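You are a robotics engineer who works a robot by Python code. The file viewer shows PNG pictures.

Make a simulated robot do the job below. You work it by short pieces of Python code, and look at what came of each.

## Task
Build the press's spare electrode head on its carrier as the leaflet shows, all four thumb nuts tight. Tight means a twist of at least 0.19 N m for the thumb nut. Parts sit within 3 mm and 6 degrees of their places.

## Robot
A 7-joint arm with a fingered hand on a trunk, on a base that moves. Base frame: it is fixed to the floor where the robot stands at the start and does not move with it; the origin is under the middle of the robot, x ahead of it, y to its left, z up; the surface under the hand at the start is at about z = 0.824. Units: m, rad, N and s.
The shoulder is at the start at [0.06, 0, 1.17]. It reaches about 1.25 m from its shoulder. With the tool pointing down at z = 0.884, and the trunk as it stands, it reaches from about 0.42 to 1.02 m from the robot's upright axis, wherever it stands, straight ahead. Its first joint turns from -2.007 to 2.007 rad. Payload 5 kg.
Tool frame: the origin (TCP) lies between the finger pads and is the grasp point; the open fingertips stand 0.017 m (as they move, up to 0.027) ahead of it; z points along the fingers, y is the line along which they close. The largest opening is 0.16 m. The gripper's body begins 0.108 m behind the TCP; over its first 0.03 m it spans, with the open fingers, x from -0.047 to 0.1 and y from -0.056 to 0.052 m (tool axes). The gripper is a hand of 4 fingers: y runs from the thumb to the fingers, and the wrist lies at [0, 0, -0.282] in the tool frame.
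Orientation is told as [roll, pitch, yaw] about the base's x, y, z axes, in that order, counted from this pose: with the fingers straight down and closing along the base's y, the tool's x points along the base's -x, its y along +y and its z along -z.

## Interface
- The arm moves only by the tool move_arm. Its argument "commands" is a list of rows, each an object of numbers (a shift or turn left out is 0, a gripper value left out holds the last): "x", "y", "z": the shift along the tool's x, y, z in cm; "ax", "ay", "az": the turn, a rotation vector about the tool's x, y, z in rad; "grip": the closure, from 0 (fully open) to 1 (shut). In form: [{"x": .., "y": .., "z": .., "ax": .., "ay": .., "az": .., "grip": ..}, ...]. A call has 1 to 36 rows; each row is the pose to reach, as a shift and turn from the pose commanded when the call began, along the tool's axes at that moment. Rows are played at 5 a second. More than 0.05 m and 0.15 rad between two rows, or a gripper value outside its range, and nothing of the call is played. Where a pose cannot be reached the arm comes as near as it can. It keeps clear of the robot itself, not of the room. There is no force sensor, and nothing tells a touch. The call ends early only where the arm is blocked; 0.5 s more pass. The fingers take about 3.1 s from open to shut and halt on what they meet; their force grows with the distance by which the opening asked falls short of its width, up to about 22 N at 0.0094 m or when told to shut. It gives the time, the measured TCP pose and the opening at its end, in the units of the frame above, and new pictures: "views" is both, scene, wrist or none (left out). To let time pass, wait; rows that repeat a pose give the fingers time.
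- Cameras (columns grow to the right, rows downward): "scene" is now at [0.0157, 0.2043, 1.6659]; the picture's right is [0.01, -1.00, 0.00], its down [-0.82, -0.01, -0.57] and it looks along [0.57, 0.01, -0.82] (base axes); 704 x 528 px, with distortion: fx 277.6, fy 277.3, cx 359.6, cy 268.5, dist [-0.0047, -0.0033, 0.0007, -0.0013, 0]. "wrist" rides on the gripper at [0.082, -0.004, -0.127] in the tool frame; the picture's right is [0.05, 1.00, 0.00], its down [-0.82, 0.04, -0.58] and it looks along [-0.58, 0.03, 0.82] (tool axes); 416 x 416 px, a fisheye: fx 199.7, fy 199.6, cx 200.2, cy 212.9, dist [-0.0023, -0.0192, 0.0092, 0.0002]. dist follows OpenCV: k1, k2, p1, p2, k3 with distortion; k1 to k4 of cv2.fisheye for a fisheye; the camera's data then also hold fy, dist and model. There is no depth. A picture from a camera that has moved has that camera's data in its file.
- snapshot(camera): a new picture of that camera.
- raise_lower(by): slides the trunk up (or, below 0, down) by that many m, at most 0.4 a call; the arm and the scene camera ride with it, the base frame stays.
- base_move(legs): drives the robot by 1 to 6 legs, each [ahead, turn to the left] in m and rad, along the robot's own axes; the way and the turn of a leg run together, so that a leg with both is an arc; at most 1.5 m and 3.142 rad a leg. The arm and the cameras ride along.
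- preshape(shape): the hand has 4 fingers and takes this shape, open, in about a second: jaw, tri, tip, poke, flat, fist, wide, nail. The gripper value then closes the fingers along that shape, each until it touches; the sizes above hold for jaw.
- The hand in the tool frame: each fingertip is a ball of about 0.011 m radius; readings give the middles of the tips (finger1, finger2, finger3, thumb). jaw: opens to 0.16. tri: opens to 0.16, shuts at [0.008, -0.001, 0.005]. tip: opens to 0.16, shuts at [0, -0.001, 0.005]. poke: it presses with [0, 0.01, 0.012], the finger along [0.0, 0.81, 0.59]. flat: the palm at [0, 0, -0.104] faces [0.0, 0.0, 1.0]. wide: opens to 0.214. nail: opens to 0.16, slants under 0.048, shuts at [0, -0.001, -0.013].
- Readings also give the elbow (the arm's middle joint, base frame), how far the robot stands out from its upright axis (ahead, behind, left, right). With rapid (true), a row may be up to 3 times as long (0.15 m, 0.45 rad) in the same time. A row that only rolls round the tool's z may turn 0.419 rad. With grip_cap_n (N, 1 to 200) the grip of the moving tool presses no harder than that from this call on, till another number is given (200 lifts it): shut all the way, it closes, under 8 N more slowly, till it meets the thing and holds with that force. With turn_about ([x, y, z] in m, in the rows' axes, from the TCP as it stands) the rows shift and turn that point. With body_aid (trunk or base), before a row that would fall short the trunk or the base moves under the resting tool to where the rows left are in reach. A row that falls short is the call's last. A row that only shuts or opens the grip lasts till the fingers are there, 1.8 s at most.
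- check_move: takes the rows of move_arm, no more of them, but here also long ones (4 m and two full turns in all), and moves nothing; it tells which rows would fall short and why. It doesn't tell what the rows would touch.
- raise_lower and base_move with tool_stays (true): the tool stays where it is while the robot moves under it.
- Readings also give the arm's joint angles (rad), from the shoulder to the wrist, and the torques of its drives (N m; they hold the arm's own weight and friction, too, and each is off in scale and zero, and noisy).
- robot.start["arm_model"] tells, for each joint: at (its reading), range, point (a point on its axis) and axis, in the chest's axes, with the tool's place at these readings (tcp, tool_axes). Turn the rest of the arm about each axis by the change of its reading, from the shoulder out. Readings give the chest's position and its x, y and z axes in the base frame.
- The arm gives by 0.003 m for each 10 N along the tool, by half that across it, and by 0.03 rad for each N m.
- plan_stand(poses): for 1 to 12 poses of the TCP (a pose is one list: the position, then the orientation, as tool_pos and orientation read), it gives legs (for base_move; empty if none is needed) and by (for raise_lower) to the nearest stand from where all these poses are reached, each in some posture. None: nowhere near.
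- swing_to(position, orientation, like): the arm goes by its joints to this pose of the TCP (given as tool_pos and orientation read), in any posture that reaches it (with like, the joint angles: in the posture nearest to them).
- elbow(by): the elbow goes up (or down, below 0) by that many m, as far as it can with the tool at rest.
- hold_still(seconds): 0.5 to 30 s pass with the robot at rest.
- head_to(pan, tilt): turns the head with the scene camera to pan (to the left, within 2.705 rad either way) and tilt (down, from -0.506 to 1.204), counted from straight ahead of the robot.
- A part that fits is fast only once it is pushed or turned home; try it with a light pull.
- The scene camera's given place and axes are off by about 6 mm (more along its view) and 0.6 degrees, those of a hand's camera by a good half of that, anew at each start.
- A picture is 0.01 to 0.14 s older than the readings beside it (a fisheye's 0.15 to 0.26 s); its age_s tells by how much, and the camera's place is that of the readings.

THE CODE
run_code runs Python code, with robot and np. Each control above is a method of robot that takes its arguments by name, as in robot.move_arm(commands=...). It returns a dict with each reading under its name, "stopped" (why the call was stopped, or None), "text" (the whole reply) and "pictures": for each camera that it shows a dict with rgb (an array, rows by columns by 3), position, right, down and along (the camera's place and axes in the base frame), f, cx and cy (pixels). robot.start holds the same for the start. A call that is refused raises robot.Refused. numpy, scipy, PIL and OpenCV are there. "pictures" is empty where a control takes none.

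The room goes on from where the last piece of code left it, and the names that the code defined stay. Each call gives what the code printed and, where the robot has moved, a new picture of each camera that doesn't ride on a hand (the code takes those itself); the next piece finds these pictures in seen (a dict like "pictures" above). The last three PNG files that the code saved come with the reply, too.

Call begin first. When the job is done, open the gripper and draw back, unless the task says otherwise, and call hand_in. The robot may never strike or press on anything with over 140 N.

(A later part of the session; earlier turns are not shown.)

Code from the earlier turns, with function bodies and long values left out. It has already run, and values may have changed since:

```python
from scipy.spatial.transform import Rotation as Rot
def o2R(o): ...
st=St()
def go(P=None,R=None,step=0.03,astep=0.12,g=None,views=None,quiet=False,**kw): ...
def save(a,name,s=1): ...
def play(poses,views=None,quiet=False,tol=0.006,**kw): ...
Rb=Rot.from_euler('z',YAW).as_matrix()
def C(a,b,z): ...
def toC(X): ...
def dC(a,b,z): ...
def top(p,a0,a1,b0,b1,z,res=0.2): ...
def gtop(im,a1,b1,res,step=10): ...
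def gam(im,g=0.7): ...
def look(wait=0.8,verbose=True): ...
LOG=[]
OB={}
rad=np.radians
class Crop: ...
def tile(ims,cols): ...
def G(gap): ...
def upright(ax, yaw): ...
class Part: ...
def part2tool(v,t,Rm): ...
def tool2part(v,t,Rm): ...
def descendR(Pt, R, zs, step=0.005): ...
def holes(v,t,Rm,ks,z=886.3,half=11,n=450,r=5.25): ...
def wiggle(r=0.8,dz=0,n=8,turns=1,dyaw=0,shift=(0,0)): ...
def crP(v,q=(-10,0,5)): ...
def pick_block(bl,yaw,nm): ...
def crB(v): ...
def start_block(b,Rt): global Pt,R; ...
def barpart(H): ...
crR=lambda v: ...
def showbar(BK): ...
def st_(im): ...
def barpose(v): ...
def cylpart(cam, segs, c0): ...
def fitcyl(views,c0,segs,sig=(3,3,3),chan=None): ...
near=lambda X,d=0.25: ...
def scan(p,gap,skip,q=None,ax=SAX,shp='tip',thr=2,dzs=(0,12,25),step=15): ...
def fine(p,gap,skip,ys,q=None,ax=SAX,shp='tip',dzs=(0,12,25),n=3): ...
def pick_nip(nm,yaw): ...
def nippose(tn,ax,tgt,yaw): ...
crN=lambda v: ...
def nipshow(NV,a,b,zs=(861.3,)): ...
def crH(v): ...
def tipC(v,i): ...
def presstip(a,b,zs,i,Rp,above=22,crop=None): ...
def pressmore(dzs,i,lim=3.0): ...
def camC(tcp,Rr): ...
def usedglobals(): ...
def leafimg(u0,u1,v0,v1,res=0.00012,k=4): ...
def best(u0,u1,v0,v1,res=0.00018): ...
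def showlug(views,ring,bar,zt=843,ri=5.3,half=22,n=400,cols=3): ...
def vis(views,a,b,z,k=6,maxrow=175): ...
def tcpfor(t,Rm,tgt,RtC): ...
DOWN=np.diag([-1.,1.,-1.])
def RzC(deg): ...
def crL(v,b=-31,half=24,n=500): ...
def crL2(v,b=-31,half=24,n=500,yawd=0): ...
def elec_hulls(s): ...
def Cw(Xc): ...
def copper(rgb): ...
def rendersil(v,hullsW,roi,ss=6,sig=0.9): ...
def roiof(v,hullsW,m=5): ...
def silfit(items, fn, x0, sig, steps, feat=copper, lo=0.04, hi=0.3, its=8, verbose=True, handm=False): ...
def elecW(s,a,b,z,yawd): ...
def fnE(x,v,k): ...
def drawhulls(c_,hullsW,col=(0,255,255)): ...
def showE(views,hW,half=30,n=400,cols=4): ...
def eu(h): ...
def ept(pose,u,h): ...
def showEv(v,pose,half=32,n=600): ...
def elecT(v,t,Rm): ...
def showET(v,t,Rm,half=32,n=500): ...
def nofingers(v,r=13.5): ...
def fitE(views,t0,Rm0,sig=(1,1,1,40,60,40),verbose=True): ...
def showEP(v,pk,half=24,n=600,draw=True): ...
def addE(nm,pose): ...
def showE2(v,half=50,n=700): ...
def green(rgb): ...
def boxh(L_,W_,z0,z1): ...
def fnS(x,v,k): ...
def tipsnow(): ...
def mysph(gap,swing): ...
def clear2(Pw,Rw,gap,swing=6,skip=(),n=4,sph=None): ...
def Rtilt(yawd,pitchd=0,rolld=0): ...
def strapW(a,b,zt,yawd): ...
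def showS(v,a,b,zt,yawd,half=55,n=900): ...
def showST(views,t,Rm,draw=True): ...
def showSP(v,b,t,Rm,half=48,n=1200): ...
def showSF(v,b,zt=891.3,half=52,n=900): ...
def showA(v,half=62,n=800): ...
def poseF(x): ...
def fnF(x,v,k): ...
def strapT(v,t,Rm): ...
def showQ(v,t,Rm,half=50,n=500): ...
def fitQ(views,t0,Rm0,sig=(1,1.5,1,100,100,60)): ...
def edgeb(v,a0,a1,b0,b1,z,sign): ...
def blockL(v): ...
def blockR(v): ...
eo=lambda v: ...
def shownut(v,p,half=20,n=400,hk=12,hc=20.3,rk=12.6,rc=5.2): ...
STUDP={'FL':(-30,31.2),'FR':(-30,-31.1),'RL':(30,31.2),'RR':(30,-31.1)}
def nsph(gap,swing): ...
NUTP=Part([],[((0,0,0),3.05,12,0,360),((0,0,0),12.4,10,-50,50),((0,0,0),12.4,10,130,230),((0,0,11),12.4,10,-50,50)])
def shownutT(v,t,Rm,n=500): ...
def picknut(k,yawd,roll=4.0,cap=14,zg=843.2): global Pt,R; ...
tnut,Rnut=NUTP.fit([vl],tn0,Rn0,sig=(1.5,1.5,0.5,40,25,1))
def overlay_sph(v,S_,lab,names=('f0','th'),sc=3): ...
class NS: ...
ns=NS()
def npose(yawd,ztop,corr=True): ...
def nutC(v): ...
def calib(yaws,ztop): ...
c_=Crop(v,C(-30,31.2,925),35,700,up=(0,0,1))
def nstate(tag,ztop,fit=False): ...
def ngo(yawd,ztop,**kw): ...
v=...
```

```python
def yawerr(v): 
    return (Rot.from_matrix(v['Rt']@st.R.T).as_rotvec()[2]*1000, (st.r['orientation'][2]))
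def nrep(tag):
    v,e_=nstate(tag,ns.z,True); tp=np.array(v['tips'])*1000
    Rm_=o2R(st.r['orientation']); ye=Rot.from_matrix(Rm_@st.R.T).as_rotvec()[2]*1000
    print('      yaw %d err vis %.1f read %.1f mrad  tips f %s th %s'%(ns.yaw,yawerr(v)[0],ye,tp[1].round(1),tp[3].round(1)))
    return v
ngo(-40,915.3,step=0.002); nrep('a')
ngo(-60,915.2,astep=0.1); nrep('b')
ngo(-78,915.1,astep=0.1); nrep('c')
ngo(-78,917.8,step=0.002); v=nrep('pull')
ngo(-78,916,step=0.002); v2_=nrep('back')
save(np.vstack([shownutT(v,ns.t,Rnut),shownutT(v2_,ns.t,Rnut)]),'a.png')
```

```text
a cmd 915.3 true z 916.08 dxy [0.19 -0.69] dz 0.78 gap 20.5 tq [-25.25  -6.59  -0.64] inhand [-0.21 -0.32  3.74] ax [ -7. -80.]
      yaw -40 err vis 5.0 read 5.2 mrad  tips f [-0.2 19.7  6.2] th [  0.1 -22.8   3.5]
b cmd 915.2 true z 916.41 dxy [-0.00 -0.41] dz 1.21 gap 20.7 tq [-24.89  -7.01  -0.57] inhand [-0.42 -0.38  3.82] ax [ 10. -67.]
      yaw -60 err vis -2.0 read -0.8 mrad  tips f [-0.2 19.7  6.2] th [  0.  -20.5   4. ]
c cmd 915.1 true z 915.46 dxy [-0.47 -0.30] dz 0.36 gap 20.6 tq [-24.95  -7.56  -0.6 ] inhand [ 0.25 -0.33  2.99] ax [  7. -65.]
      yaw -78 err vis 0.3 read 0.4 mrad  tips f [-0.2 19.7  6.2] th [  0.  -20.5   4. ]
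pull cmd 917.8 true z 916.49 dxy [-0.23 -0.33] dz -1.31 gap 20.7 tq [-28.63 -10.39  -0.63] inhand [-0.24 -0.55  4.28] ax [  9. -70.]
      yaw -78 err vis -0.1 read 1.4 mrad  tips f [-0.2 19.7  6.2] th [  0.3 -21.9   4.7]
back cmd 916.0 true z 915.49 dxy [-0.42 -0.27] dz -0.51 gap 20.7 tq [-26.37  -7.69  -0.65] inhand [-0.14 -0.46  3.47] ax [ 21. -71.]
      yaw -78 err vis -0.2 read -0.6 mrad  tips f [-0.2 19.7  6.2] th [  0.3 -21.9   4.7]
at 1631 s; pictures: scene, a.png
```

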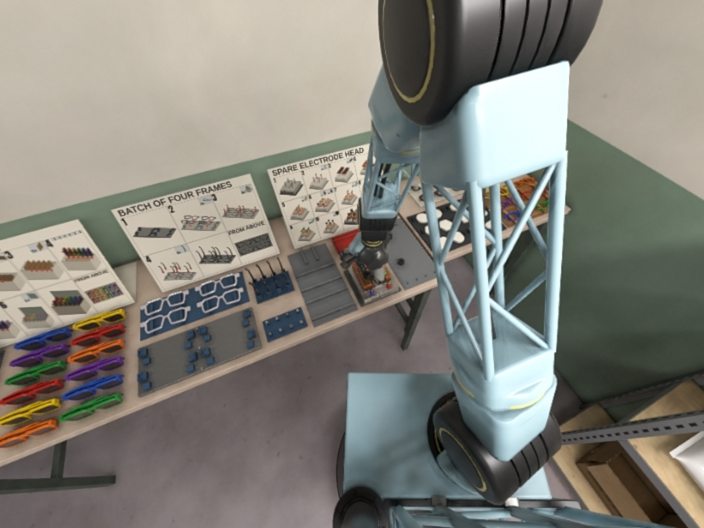

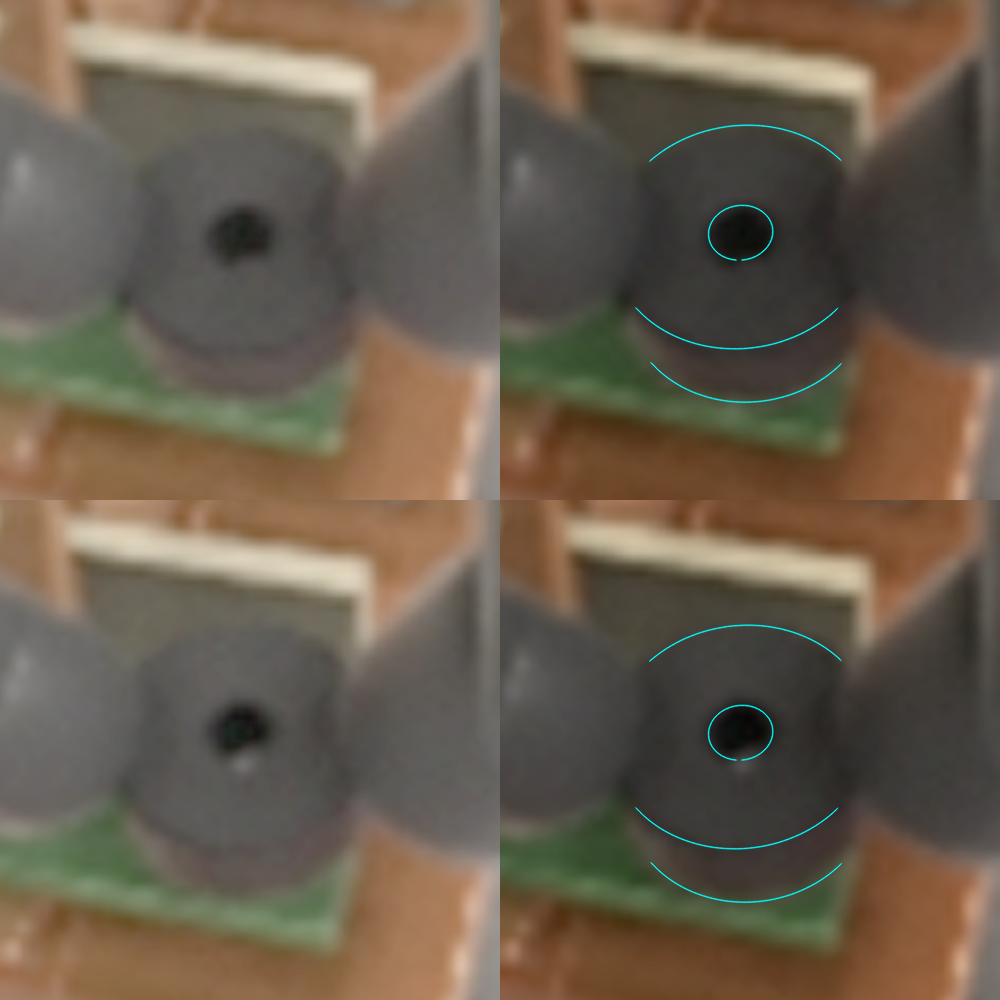

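```python
NUTW=Part([],[((0,0,0),3.05,12,0,360),((0,0,0),12.35,24,0,360)])
def nuttop(v,z0):
    aa,bb=STUDP[ns.stud]
    t0,Rm0=part2tool(v,np.array([aa,bb,z0]),Rb.T@v['Rt']@upright(ns.ax,0).T@Rb@DOWN if False else RzC(ns.yaw)@DOWN)
    t_,R_=NUTP.fit([v],t0,Rm0,sig=(2,2,0.01,1,1,1),verbose=False)
    X_=tool2part(v,t_,R_)[0]; cam=toC(v['position']); d_=X_-cam
    # point of the sight line nearest to the stud's axis
    s_=((np.array([aa,bb])-cam[:2])@d_[:2])/(d_[:2]@d_[:2]); Y_=cam+d_*s_
    return Y_[2], np.linalg.norm(Y_[:2]-[aa,bb])
def nopen(gap=32):
    for k_ in range(3):
        play([(st.P,st.R,G(gap))]*2,quiet=True)
        if st.r['finger_gap']*1000>gap-3.5: return
    raise RuntimeError('did not open %.1f'%(st.r['finger_gap']*1000))
def nturn(y0,y1,z0,z1,dstep=7.5):
    n_=int(np.ceil(abs(y1-y0)/dstep)); ps=[]
    for k_ in range(1,n_+1):
        Pq,Rr=npose(y0+(y1-y0)*k_/n_,z0+(z1-z0)*k_/n_); ps.append((Pq+dC(ns.adj[0],ns.adj[1],0),Rr,st.g))
    play(ps,quiet=True); ns.yaw=y1; ns.z=z1
def twist():
    Rm_=o2R(st.r['orientation']); return Rot.from_matrix(Rm_@st.R.T).as_rotvec()[2]*1000, st.r['joint torques'][6]
def stroke(y0,y1,cap=10,drop=0.15,push=0.0,show=None):
    nopen()
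    v=look(0.5,verbose=False); zt,off_=nuttop(v,ns.top); ns.hist.append(zt)
    ns.top=0.5*(ns.top+zt) if abs(zt-ns.top)<1.5 else ns.top
    nturn(ns.yaw,y0,ns.z,ns.top+0.3)
    play([(st.P,st.R,1.0)]*2,grip_cap_n=cap,quiet=True); g0=st.r['finger_gap']*1000; tw0=twist()
    nturn(y0,y1,ns.top+0.3,ns.top+0.3-drop-push); tw=twist(); ns.top-=drop; ns.turned+=abs(y1-y0)
    tp=st.r['fingertips']
    print('top %.2f (off %.2f) est %.2f | turned %d | gap %.1f->%.1f | twist %.1f->%.1f mrad tq7 %.2f->%.2f'%(zt,off_,ns.top,ns.turned,g0,st.r['finger_gap']*1000,tw0[0],tw[0],tw0[1],tw[1]), np.round(np.array([tp[k_] for k_ in tp] if isinstance(tp,dict) else tp)[[1,3],0]*1000,1))
    return v
ns.top=916.0; ns.hist=[]; ns.turned=55
SS=[stroke(-25,-78) for k_ in range(5)]
def crNut(v,n=400):
    aa,bb=STUDP[ns.stud]; c_=Crop(v,C(aa,bb,912),36,n,up=(0,0,1)); return c_.im
save(tile([crNut(v_) for v_ in SS]+[crNut(look(verbose=False))],3),'a.png')
```

```text
top 917.02 (off 0.41) est 916.36 | turned 108 | gap 22.3->20.3 | twist 2.4->2.4 mrad tq7 -0.66->-0.61 [-0.1  0.3]
top 916.65 (off 0.15) est 916.35 | turned 161 | gap 22.3->21.1 | twist 1.4->-0.6 mrad tq7 -0.63->-0.54 [-1.   0.1]
top 916.54 (off 0.04) est 916.30 | turned 214 | gap 20.6->20.3 | twist -4.6->-3.6 mrad tq7 -0.71->-0.63 [ 0.8 -0.4]
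top 916.59 (off 0.17) est 916.29 | turned 267 | gap 21.0->20.4 | twist -1.6->0.4 mrad tq7 -0.69->-0.71 [-0.7 -0.8]
top 916.27 (off 0.17) est 916.13 | turned 320 | gap 21.0->20.1 | twist -4.6->1.4 mrad tq7 -0.68->-0.77 [ 0.1 -0.6]
at 1670 s; pictures: scene, a.png
```

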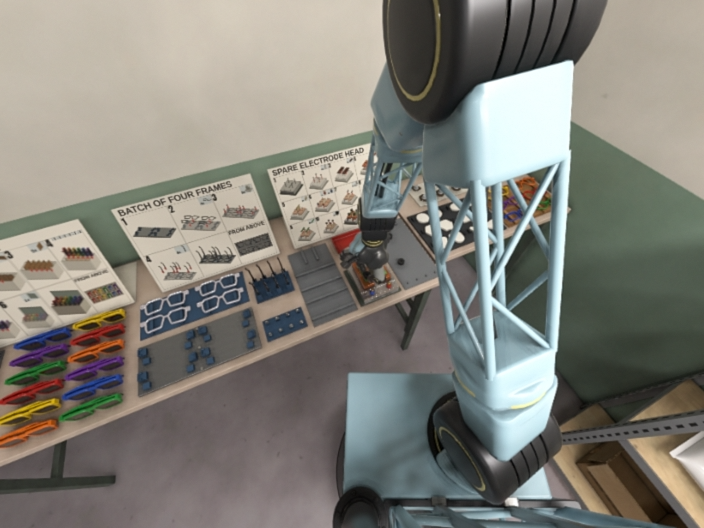

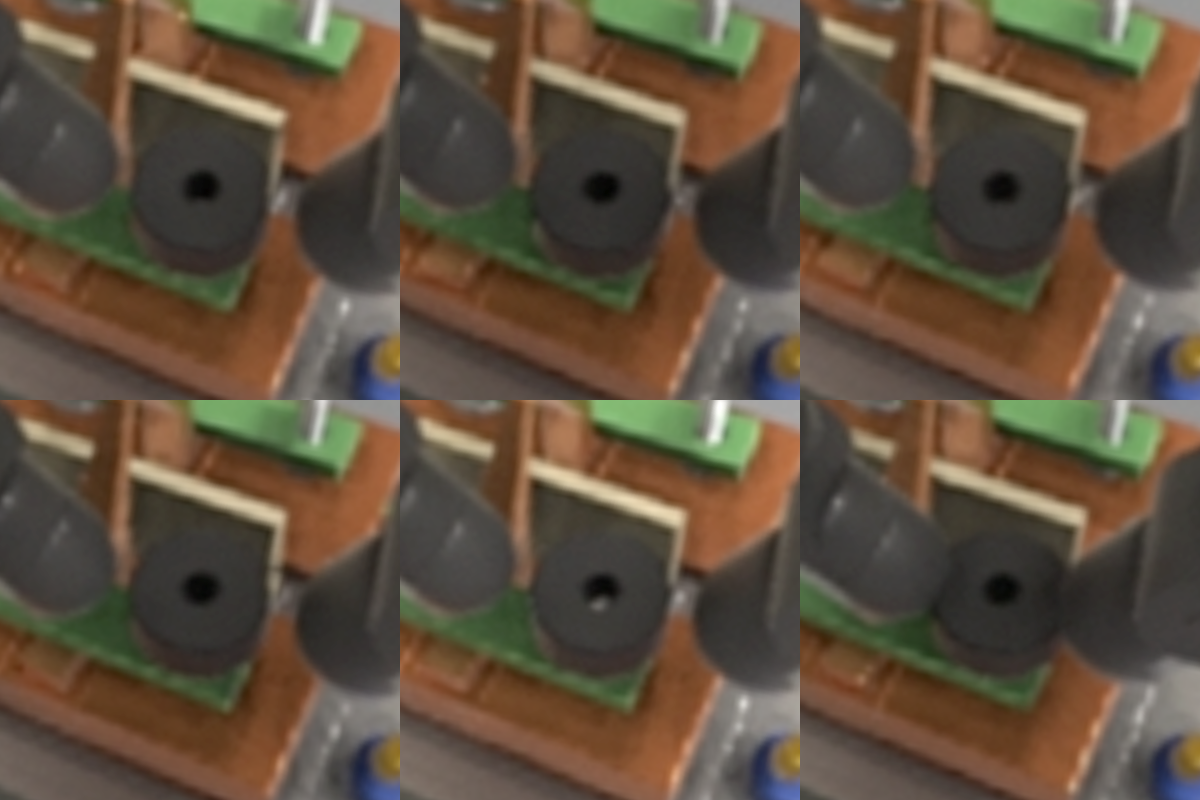

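```python
import inspect as _insp
vs=[]
for i in range(6):
    vs.append(stroke(-25,-78))
save(tile([crNut(v) for v in vs],3),'a.png') if 'save' in globals() else None
```

```text
top 916.49 (off 0.22) est 916.16 | turned 373 | gap 21.4->19.7 | twist 0.4->-6.6 mrad tq7 -0.68->-0.57 [ 0.  -0.1]
top 915.68 (off 0.13) est 915.77 | turned 426 | gap 21.3->21.3 | twist -4.6->1.4 mrad tq7 -0.72->-0.59 [ 0.  -0.7]
top 915.76 (off 0.35) est 915.62 | turned 479 | gap 21.7->20.4 | twist -1.7->-1.6 mrad tq7 -0.82->-0.48 [-0.3  0.7]
top 915.50 (off 0.34) est 915.41 | turned 532 | gap 22.3->21.7 | twist -2.6->2.4 mrad tq7 -0.70->-0.59 [0.3 0.4]
top 915.29 (off 0.05) est 915.20 | turned 585 | gap 22.3->22.0 | twist -6.7->-3.6 mrad tq7 -0.70->-0.67 [0.4 0. ]
top 915.28 (off 0.54) est 915.09 | turned 638 | gap 21.3->21.6 | twist 1.4->-4.6 mrad tq7 -0.73->-0.65 [0.4 0.8]
at 1718 s; pictures: scene, a.png
```

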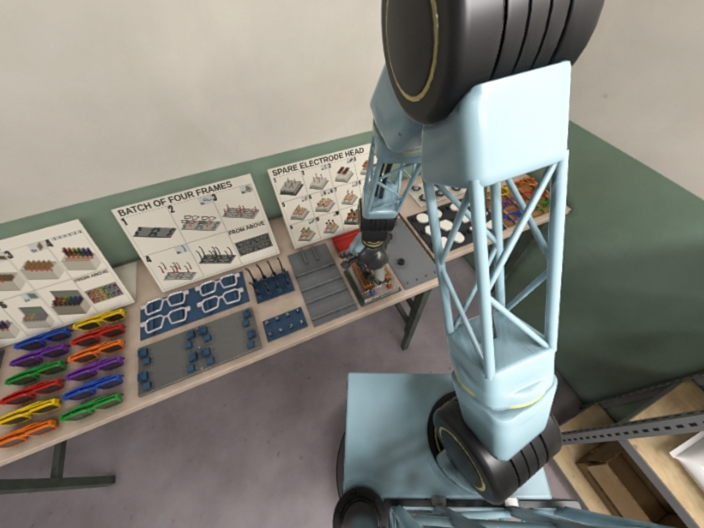

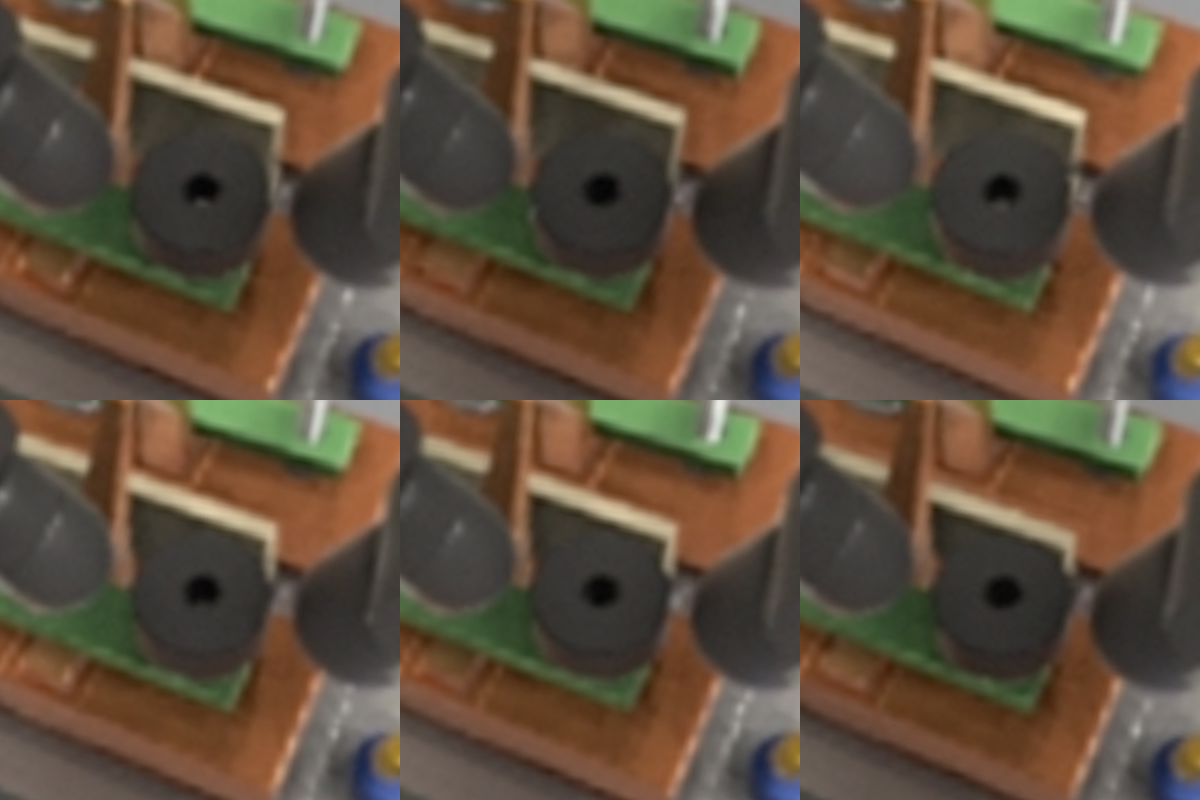

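```python
print({k:OB[k] for k in OB if 'bar' in k.lower()})
print(list(OB.keys()))
nopen()
v=look(0.6)
save(v['rgb'],'a.png',2.5)
print([tipC(v,i).round(1) for i in range(4)])
```

```text
{'barrier': ('box', array([-35,  -2, 850]), array([ 35. ,   2. , 899.4]))}
['table', 'carrier', 'studFL', 'studFR', 'studRL', 'studRR', 'nut0', 'nut2', 'nut3', 'tray', 'lenses', 'leaflet', 'slFR', 'slRR', 'slRL', 'slFL', 'rail0', 'rail1', 'rail2', 'rail3', 'temple85', 'thold85', 'temple141', 'thold141', 'screws', 'plateL', 'plateR', 'blockL', 'blockR', 'bholder', 'barrier', 'redh', 'blueh', 'red', 'redt', 'blue', 'bluet', 'lhold0', 'lhold1', 'lhold2', 'pin0', 'pin1', 'pin2', 'pin3', 'lugR', 'lugRr', 'lugL', 'lugLr', 'strapL', 'srail0', 'srail1', 'strapR', 'eLp', 'eLt', 'eLu', 'eRp', 'eRt', 'eRu', 'eLf', 'eRf']
loc n=3/197 TCP [-29.82  30.24 918.32] sd [0.13 0.1  0.21] -cmd [ 1.99 -1.67 -1.2 ] rot-cmd [ 4.4 -2.8 -2.1]
[array([ 80. ,  84.3, 939.2]), array([ -4. ,  36.2, 915.5]), array([ 96.5,  25.9, 945.5]), array([-58.2,  24.3, 911.8])]
at 1720 s; pictures: scene, a.png
```

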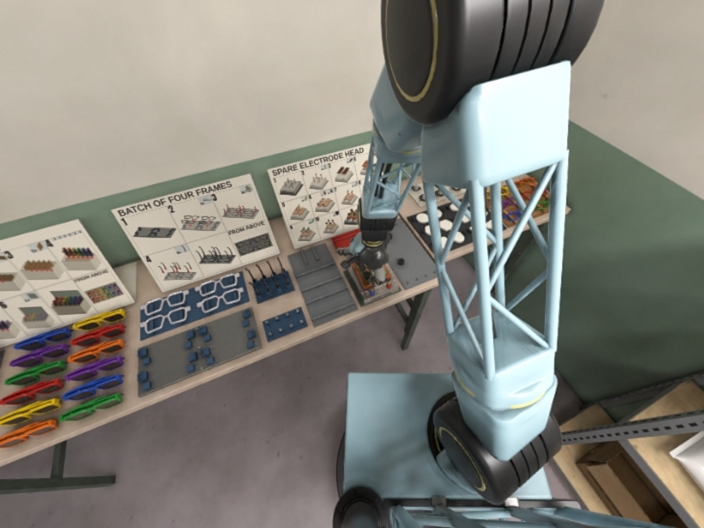

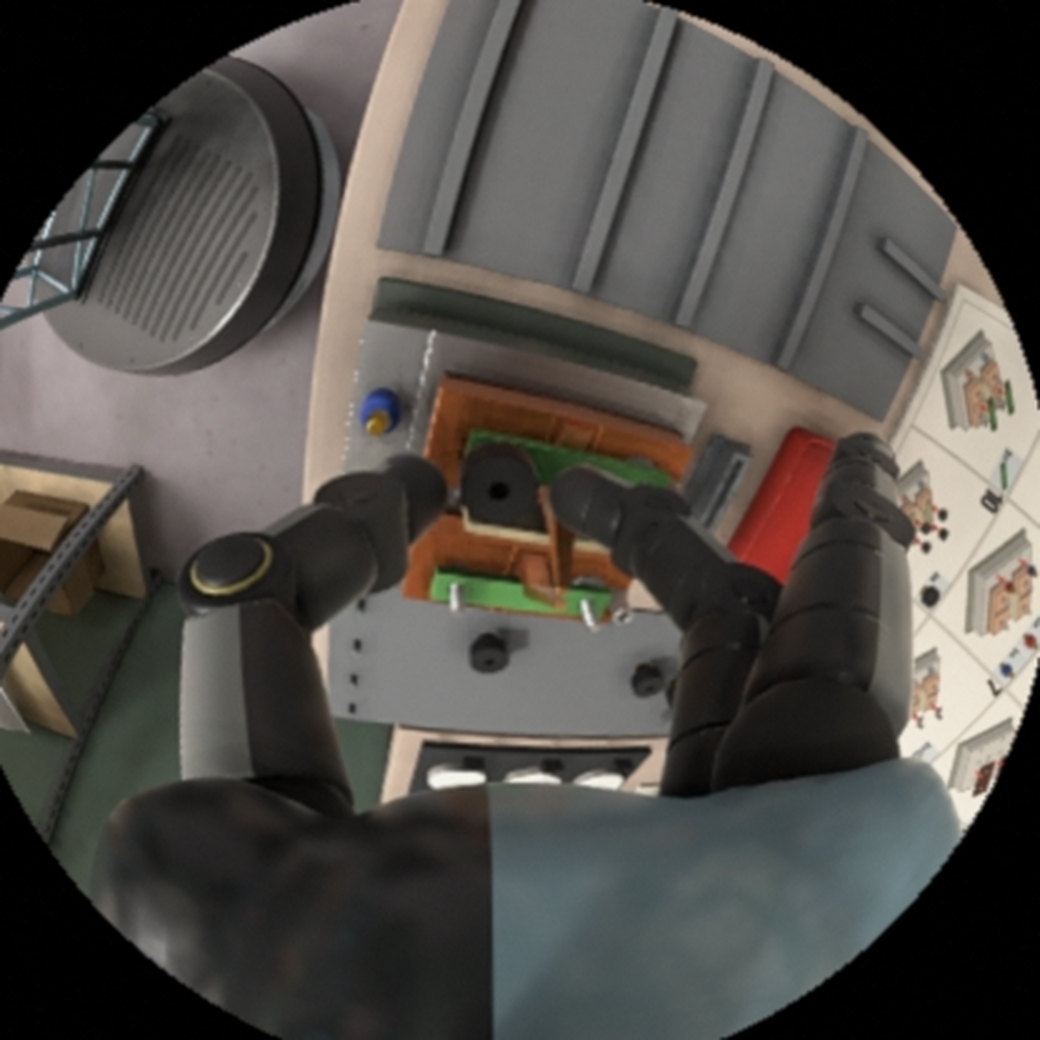

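```python
ims=[gtop(gam(top(w,-45,45,-15,15,899.3,0.2),1.0),45,15,0.2,5) for w in [vs[0],vs[2],vs[3],vs[4],vs[5],v]]
save(np.hstack(ims),'a.png',1.5)
for yd in (-25,-35,-45,-60,-78):
    Pq,Rr=npose(yd,915.3); Pq=C(*STUDP['FL'],915.3)-Rr@ns.t/1000
    print(yd,[clear2(Pq,Rr,g_,skip=('studFL',),n=3,sph=nsph(g_,6)) for g_ in (32,22)])
```

```text
-25 [[(3.1, 'barrier', 'th'), (14.2, 'strapL', 'th'), (17.4, 'blockL', 'th')], [(4.5, 'barrier', 'th'), (12.0, 'strapL', 'th'), (17.4, 'blockL', 'th')]]
-35 [[(6.0, 'barrier', 'th'), (13.4, 'strapL', 'th'), (17.1, 'blockL', 'th')], [(6.8, 'barrier', 'th'), (11.3, 'strapL', 'th'), (17.4, 'blockL', 'th')]]
-45 [[(9.6, 'barrier', 'th'), (13.0, 'strapL', 'th'), (17.0, 'blockL', 'th')], [(9.6, 'barrier', 'th'), (10.9, 'strapL', 'th'), (16.5, 'eLp', 'f0')]]
-60 [[(12.6, 'eLp', 'f0'), (13.1, 'strapL', 'th'), (13.3, 'eLt', 'f0')], [(11.0, 'strapL', 'th'), (11.5, 'eLp', 'f0'), (12.2, 'eLt', 'f0')]]
-78 [[(5.6, 'eLp', 'f0'), (6.1, 'eLt', 'f0'), (10.2, 'eLu', 'f0')], [(5.7, 'eLp', 'f0'), (6.2, 'eLt', 'f0'), (10.1, 'eLu', 'f0')]]
at 1720 s; pictures: a.png
```

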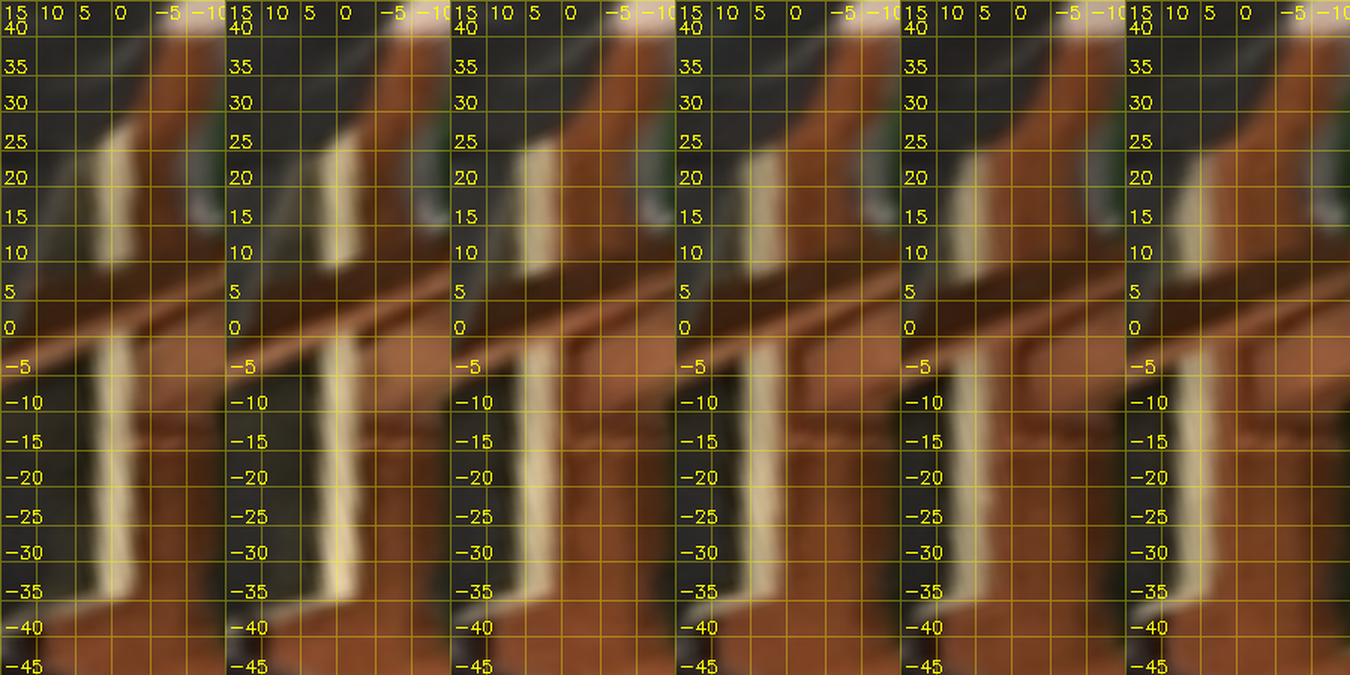

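```python
for k in ['blockL','blockR','plateL','plateR','strapL','strapR','eLp','eLt','eLu','eLf','studFL','slFL','lugL','lugLr','carrier']: print(k,OB[k])
OB['barrier']=('box',np.array([-35.5,-2,850.]),np.array([35.5,7.7,899.4]))
for axy in (-0.09,-0.03,0.02):
  for zt in (915.0,912.5):
    print('ax',axy,'top',zt)
    for yd in (-35,-42,-50,-70,-76):
        Rr=upright(np.array([0.003,axy,1]),rad(yd)); Pq=C(*STUDP['FL'],zt)-Rr@ns.t/1000
        print('   ',yd,[clear2(Pq,Rr,g_,skip=('studFL',),n=2,sph=nsph(g_,6)) for g_ in (31,22)])
print(st.r['fingertips'])
```

```text
blockL ('box', array([-53.3,  11.5, 867. ]), array([ 50.7,  49.5, 883.3]))
blockR ('box', array([-51.3, -49.6, 867. ]), array([ 52.7, -11.5, 883.3]))
plateL ('box', array([-53,  11, 861]), array([ 53. ,  51. , 865.5]))
plateR ('box', array([-53, -51, 861]), array([ 53, -11, 866]))
strapL ('box', array([-40,  23, 886]), array([ 40. ,  39.5, 892. ]))
strapR ('box', array([-40. , -39.5, 886. ]), array([ 40, -23, 892]))
eLp ('cap', array([[ -1.1,  19.7, 882. ],
       [ -1.1,  19.7, 902. ]]), 5.5)
eLt ('cap', array([[ -1.1,  19.7, 902. ],
       [ -1.1,  12.5, 914. ]]), 4.8)
eLu ('cap', array([[ -1.1,  12.5, 914. ],
       [ -1.1,   4.7, 925.5]]), 3.4)
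eLf ('box', array([ -6,  16, 879]), array([  4. ,  47. , 886.3]))
studFL ('cyl', array([-30,  31]), 3, 861, 908)
slFL ('cyl', array([-30,  31]), 5.3, 861, 886.3)
lugL ('cyl', array([46.7, 31. ]), 5, 883, 898.3)
lugLr ('cyl', array([30, 31]), 10.5, 883, 886.3)
carrier ('box', array([-87, -65, 826]), array([ 61,  65, 861]))
ax -0.09 top 915.0
    -35 [[(4.1, 'barrier', 'th'), (12.9, 'strapL', 'th')], [(3.8, 'barrier', 'th'), (11.0, 'strapL', 'th')]]
    -42 [[(6.1, 'barrier', 'th'), (12.6, 'strapL', 'th')], [(5.5, 'barrier', 'th'), (10.7, 'strapL', 'th')]]
    -50 [[(8.6, 'barrier', 'th'), (12.4, 'strapL', 'th')], [(7.6, 'barrier', 'th'), (10.5, 'strapL', 'th')]]
    -70 [[(8.4, 'eLp', 'f0'), (9.1, 'eLt', 'f0')], [(8.0, 'eLp', 'f0'), (8.7, 'eLt', 'f0')]]
    -76 [[(6.1, 'eLp', 'f0'), (6.7, 'eLt', 'f0')], [(6.1, 'eLp', 'f0'), (6.7, 'eLt', 'f0')]]
ax -0.09 top 912.5
    -35 [[(2.2, 'barrier', 'th'), (11.0, 'strapL', 'th')], [(1.8, 'barrier', 'th'), (8.8, 'strapL', 'th')]]
    -42 [[(4.4, 'barrier', 'th'), (10.6, 'strapL', 'th')], [(3.7, 'barrier', 'th'), (8.5, 'strapL', 'th')]]
    -50 [[(7.1, 'barrier', 'th'), (10.4, 'strapL', 'th')], [(6.1, 'barrier', 'th'), (8.3, 'strapL', 'th')]]
    -70 [[(7.2, 'eLp', 'f0'), (7.9, 'eLt', 'f0')], [(6.8, 'eLp', 'f0'), (7.5, 'eLt', 'f0')]]
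    -76 [[(4.8, 'eLp', 'f0'), (5.5, 'eLt', 'f0')], [(4.8, 'eLp', 'f0'), (5.5, 'eLt', 'f0')]]
ax -0.03 top 915.0
    -35 [[(5.5, 'barrier', 'th'), (14.3, 'strapL', 'th')], [(4.9, 'barrier', 'th'), (12.2, 'strapL', 'th')]]
    -42 [[(7.3, 'barrier', 'th'), (13.6, 'strapL', 'f0')], [(6.5, 'barrier', 'th'), (11.9, 'strapL', 'th')]]
    -50 [[(9.7, 'barrier', 'th'), (12.4, 'strapL', 'f0')], [(8.6, 'barrier', 'th'), (11.4, 'strapL', 'f0')]]
    -70 [[(7.6, 'eLp', 'f0'), (8.3, 'eLt', 'f0')], [(7.3, 'eLp', 'f0'), (8.0, 'eLt', 'f0')]]
    -76 [[(5.2, 'eLp', 'f0'), (5.9, 'eLt', 'f0')], [(5.4, 'eLp', 'f0'), (6.0, 'eLt', 'f0')]]
ax -0.03 top 912.5
    -35 [[(3.5, 'barrier', 'th'), (12.3, 'strapL', 'th')], [(2.8, 'barrier', 'th'), (10.0, 'strapL', 'th')]]
    -42 [[(5.5, 'barrier', 'th'), (11.4, 'strapL', 'f0')], [(4.6, 'barrier', 'th'), (9.7, 'strapL', 'th')]]
    -50 [[(8.1, 'barrier', 'th'), (10.1, 'strapL', 'f0')], [(6.9, 'barrier', 'th'), (9.0, 'strapL', 'f0')]]
    -70 [[(6.5, 'eLp', 'f0'), (7.2, 'eLt', 'f0')], [(6.2, 'eLp', 'f0'), (6.9, 'eLt', 'f0')]]
    -76 [[(4.0, 'eLp', 'f0'), (4.7, 'eLt', 'f0')], [(4.2, 'eLp', 'f0'), (4.9, 'eLt', 'f0')]]
ax 0.02 top 915.0
    -35 [[(6.6, 'barrier', 'th'), (13.4, 'strapL', 'f0')], [(5.9, 'barrier', 'th'), (11.7, 'strapL', 'f0')]]
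    -42 [[(8.3, 'barrier', 'th'), (12.4, 'strapL', 'f0')], [(7.4, 'barrier', 'th'), (11.0, 'strapL', 'f0')]]
    -50 [[(10.6, 'barrier', 'th'), (11.2, 'strapL', 'f0')], [(9.4, 'barrier', 'th'), (10.3, 'strapL', 'f0')]]
    -70 [[(7.0, 'eLp', 'f0'), (7.7, 'eLt', 'f0')], [(6.8, 'eLp', 'f0'), (7.5, 'eLt', 'f0')]]
    -76 [[(4.5, 'eLp', 'f0'), (5.2, 'eLt', 'f0')], [(4.8, 'eLp', 'f0'), (5.5, 'eLt', 'f0')]]
ax 0.02 top 912.5
    -35 [[(4.5, 'barrier', 'th'), (11.3, 'strapL', 'f0')], [(3.8, 'barrier', 'th'), (9.4, 'strapL', 'f0')]]
    -42 [[(6.5, 'barrier', 'th'), (10.2, 'strapL', 'f0')], [(5.5, 'barrier', 'th'), (8.7, 'strapL', 'f0')]]
    -50 [[(8.9, 'barrier', 'th'), (8.9, 'strapL', 'f0')], [(7.6, 'barrier', 'th'), (7.9, 'strapL', 'f0')]]
    -70 [[(6.0, 'eLp', 'f0'), (6.7, 'eLt', 'f0')], [(5.8, 'eLp', 'f0'), (6.5, 'eLt', 'f0')]]
    -76 [[(3.4, 'eLp', 'f0'), (4.1, 'eLt', 'f0')], [(3.7, 'eLp', 'f0'), (4.4, 'eLt', 'f0')]]
[[0.0303, 0.12, -0.0097], [0.0005, 0.0261, 0.0053], [-0.0302, 0.1247, -0.0156], [0.0, -0.0295, 0.0038]]
at 1720 s; pictures: none, as the robot has not moved
```

```python
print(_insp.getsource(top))
def barb(v,a0=-32,a1=-12):
    im=top(v,a0,a1,-15,15,899.3,0.2).astype(float)
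    s_=np.minimum(im[...,0],im[...,1]*1.1)*(im[...,2]>0.45*im[...,0])*(im[...,2]<0.85*im[...,0])*(im[...,1]>0.8*im[...,0])
    out=[]
    for r_ in s_:
        if r_.max()<110: continue
        w_=np.clip(r_-0.55*r_.max(),0,None); out.append(15-0.2*((w_@np.arange(len(w_)))/w_.sum()+0.5))
    return (round(float(np.median(out)),1) if len(out)>10 else None)
print([barb(w) for w in vs+[v]])
ns.ax=np.array([0.003,-0.02,1.0])
def strokes(n,y0,y1,cap=10,drop=0.1,push=0.0,bar=(-32,-12)):
    out=[]
    for i in range(n):
        w=stroke(y0,y1,cap=cap,drop=drop,push=push); out.append(w)
        print('      barrier',barb(w,*bar),'tips z',[tipC(w,j)[2].round(1) for j in (1,3)],'mid',((tipC(w,1)+tipC(w,3))/2).round(1)[:2])
    return out
vs=strokes(6,-44,-74)
save(tile([crNut(v) for v in vs],3),'a.png')
```

```text
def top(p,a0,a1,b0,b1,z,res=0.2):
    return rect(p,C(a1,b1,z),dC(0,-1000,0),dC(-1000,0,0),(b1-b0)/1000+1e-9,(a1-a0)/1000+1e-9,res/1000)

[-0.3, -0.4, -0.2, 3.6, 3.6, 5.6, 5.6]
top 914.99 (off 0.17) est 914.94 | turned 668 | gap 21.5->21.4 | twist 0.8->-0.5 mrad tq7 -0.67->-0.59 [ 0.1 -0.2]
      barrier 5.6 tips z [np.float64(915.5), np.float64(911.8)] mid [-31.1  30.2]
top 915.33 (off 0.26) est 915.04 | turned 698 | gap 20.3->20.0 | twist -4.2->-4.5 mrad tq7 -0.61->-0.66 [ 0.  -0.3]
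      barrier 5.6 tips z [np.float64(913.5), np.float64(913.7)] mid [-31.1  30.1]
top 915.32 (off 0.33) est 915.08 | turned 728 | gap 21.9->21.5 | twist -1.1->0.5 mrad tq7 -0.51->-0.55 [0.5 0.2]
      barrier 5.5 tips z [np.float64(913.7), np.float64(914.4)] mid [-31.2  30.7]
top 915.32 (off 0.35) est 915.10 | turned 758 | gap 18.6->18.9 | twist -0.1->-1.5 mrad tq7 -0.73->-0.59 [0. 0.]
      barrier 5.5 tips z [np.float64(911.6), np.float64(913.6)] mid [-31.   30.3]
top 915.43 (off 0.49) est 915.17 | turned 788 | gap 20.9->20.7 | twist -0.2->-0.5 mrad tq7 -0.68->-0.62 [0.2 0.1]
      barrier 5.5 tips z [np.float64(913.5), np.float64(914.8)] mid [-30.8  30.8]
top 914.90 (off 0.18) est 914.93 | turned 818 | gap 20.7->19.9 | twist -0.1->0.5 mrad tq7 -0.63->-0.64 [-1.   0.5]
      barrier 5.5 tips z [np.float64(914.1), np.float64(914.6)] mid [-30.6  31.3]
at 1759 s; pictures: scene, a.png
```

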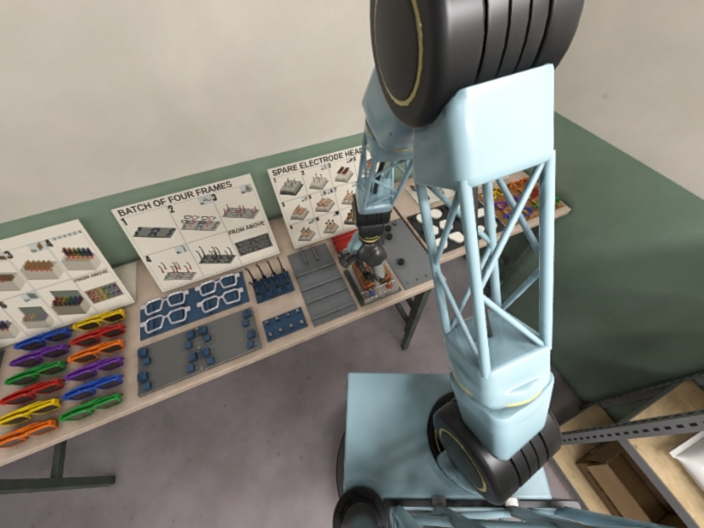

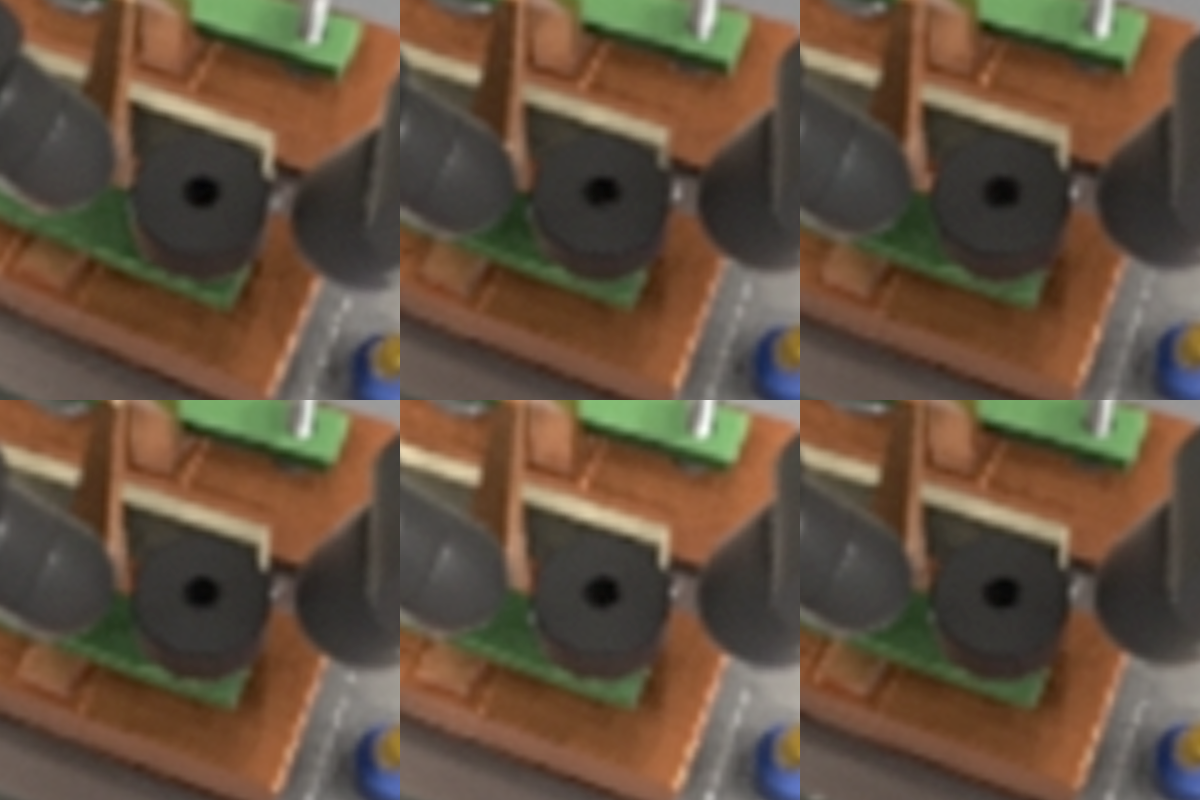

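```python
ns.t=np.array([-0.1,-0.6,2.8])
def strokes(n,y0,y1,cap=10,drop=0.1,push=0.0,bar=(-32,-12)):
    out=[]
    for i in range(n):
        w=stroke(y0,y1,cap=cap,drop=drop,push=push); out.append(w)
        print('      barrier',barb(w,*bar),'tips z %.1f %.1f'%tuple(tipC(w,j)[2] for j in (1,3)),'mid',((tipC(w,1)+tipC(w,3))/2).round(1)[:2])
    return out
vs=strokes(10,-44,-74)
save(tile([crNut(v,300) for v in vs],5),'a.png')
```

```text
top 914.82 (off 0.29) est 914.78 | turned 848 | gap 20.0->19.4 | twist 1.9->-1.5 mrad tq7 -0.68->-0.67 [-0.4 -0.3]
      barrier 5.4 tips z 913.0 915.6 mid [-30.8  30.1]
top 915.35 (off 0.25) est 914.96 | turned 878 | gap 20.0->19.8 | twist 1.9->3.5 mrad tq7 -0.67->-0.60 [-0.7 -0.3]
      barrier 5.4 tips z 911.3 913.3 mid [-30.9  30.4]
top 914.76 (off 0.49) est 914.76 | turned 908 | gap 20.7->20.6 | twist -3.1->5.5 mrad tq7 -0.64->-0.54 [0.4 0.1]
      barrier 5.5 tips z 910.6 914.0 mid [-29.7  31.4]
top 915.06 (off 0.21) est 914.81 | turned 938 | gap 19.6->19.6 | twist -2.1->-2.5 mrad tq7 -0.71->-0.59 [-0.3  0.5]
      barrier 5.3 tips z 911.6 913.6 mid [-29.6  31.2]
top 914.42 (off 0.23) est 914.52 | turned 968 | gap 22.2->21.8 | twist -4.1->-0.5 mrad tq7 -0.56->-0.57 [-0.4 -0.4]
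      barrier 5.5 tips z 912.2 913.6 mid [-30.4  30.5]
top 914.58 (off 0.25) est 914.45 | turned 998 | gap 20.8->20.7 | twist -6.1->-1.5 mrad tq7 -0.64->-0.72 [0.2 0.2]
      barrier 5.6 tips z 911.3 912.2 mid [-30.3  30.3]
top 914.71 (off 0.27) est 914.48 | turned 1028 | gap 19.0->19.2 | twist -0.2->-5.5 mrad tq7 -0.61->-0.67 [-0.7  0.4]
      barrier 5.4 tips z 910.5 913.3 mid [-30.4  30.8]
top 914.52 (off 0.23) est 914.40 | turned 1058 | gap 19.9->20.2 | twist -2.1->-0.5 mrad tq7 -0.63->-0.69 [0.  0.2]
      barrier 5.3 tips z 911.6 913.1 mid [-29.9  30.2]
top 914.89 (off 0.14) est 914.54 | turned 1088 | gap 21.7->21.3 | twist 1.8->0.5 mrad tq7 -0.69->-0.72 [0.1 0.4]
      barrier 5.2 tips z 912.0 913.2 mid [-30.5  30.2]
top 914.14 (off 0.35) est 914.24 | turned 1118 | gap 21.6->21.5 | twist -1.1->-2.5 mrad tq7 -0.63->-0.62 [-0.4  0.1]
      barrier 5.5 tips z 911.8 913.2 mid [-30.3  30.5]
at 1822 s; pictures: scene, a.png
```

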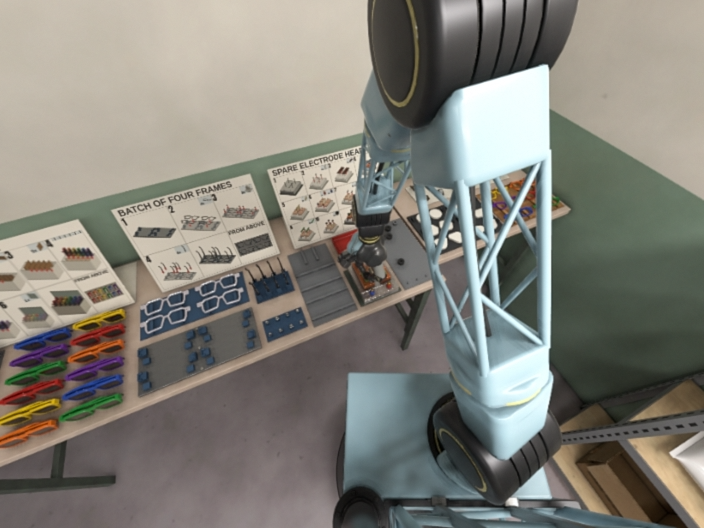

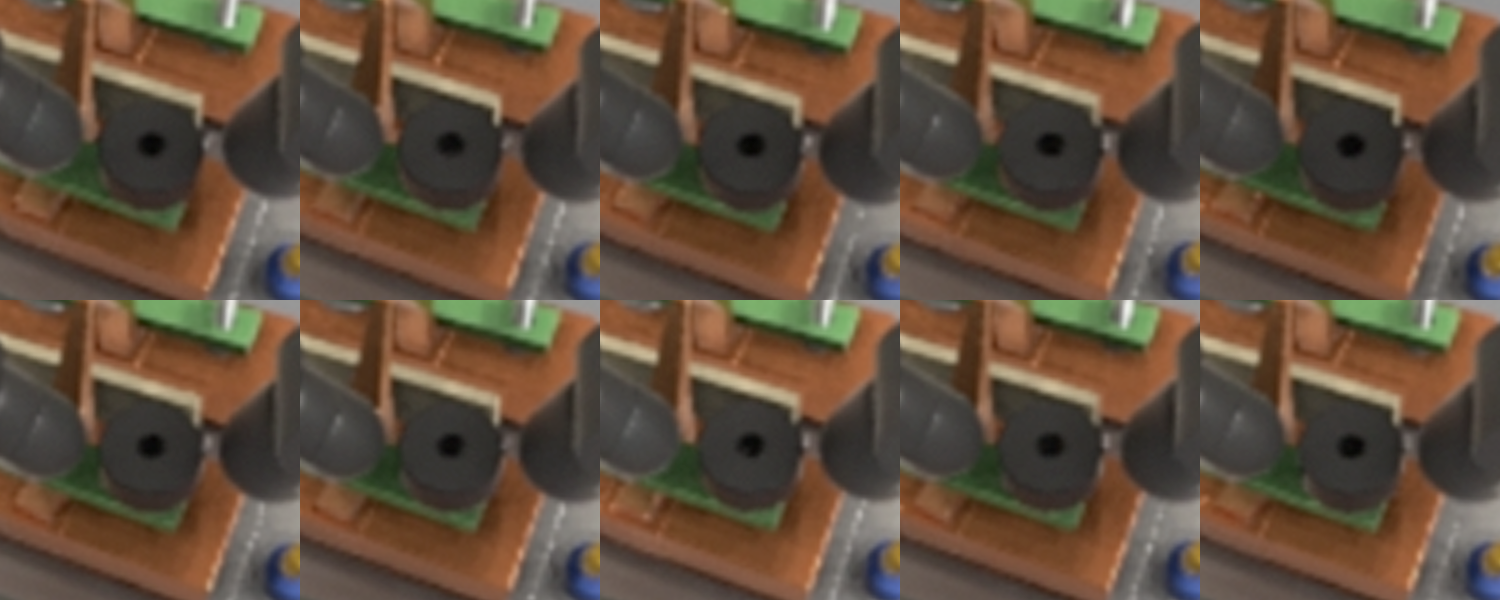

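```python
vs=strokes(12,-44,-74,drop=0.085)
save(tile([crNut(v,250) for v in vs],6),'a.png')
```

```text
top 914.51 (off 0.10) est 914.29 | turned 1148 | gap 21.8->21.8 | twist 0.9->0.4 mrad tq7 -0.68->-0.70 [0.  0.4]
      barrier 5.5 tips z 911.2 912.4 mid [-30.5  30.8]
top 914.08 (off 0.45) est 914.10 | turned 1178 | gap 19.0->18.7 | twist 1.9->0.5 mrad tq7 -0.60->-0.63 [ 0.2 -0.7]
      barrier 5.4 tips z 910.6 912.8 mid [-30.4  31.1]
top 913.80 (off 0.58) est 913.86 | turned 1208 | gap 20.1->19.5 | twist -2.1->-2.5 mrad tq7 -0.55->-0.58 [0.8 0.1]
      barrier 5.7 tips z 910.3 911.8 mid [-31.4  30. ]
top 913.39 (off 0.75) est 913.54 | turned 1238 | gap 22.6->22.5 | twist 1.8->-3.6 mrad tq7 -0.64->-0.67 [-0.4  0. ]
      barrier 5.8 tips z 910.7 912.5 mid [-31.2  30.6]
top 913.24 (off 0.76) est 913.31 | turned 1268 | gap 21.3->21.3 | twist -4.1->0.5 mrad tq7 -0.61->-0.63 [0.4 0.2]
      barrier 5.8 tips z 911.5 912.0 mid [-31.   31.1]
top 913.84 (off 0.38) est 913.49 | turned 1298 | gap 20.9->20.3 | twist 0.9->-0.5 mrad tq7 -0.65->-0.63 [0.3 0.1]
      barrier 5.3 tips z 911.6 913.1 mid [-29.4  30.9]
top 913.39 (off 0.18) est 913.35 | turned 1328 | gap 22.3->22.1 | twist -2.2->-5.5 mrad tq7 -0.67->-0.66 [ 0.  -0.2]
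      barrier 5.5 tips z 909.8 912.4 mid [-30.4  30.8]
top 913.56 (off 0.16) est 913.37 | turned 1358 | gap 21.2->21.3 | twist 1.9->-0.5 mrad tq7 -0.65->-0.72 [-0.2 -0.1]
      barrier 5.5 tips z 911.5 913.2 mid [-29.4  30.7]
top 913.65 (off 0.20) est 913.43 | turned 1388 | gap 20.8->20.3 | twist -3.1->-1.5 mrad tq7 -0.60->-0.80 [-0.4  0.1]
      barrier 5.4 tips z 911.6 912.8 mid [-29.3  30.6]
top 913.98 (off 0.02) est 913.62 | turned 1418 | gap 20.0->19.2 | twist -0.2->1.5 mrad tq7 -0.64->-0.63 [-0.1  0.5]
      barrier 5.3 tips z 910.4 913.6 mid [-30.   30.7]
top 913.11 (off 0.65) est 913.28 | turned 1448 | gap 18.8->18.1 | twist 1.8->-4.5 mrad tq7 -0.55->-0.60 [-0.5  0.2]
      barrier 5.7 tips z 912.1 914.1 mid [-30.3  30.3]
top 913.20 (off 0.59) est 913.16 | turned 1478 | gap 20.9->19.9 | twist -4.1->4.5 mrad tq7 -0.65->-0.59 [-0.2 -0.3]
      barrier 5.7 tips z 910.4 911.6 mid [-30.1  30.8]
at 1897 s; pictures: scene, a.png
```

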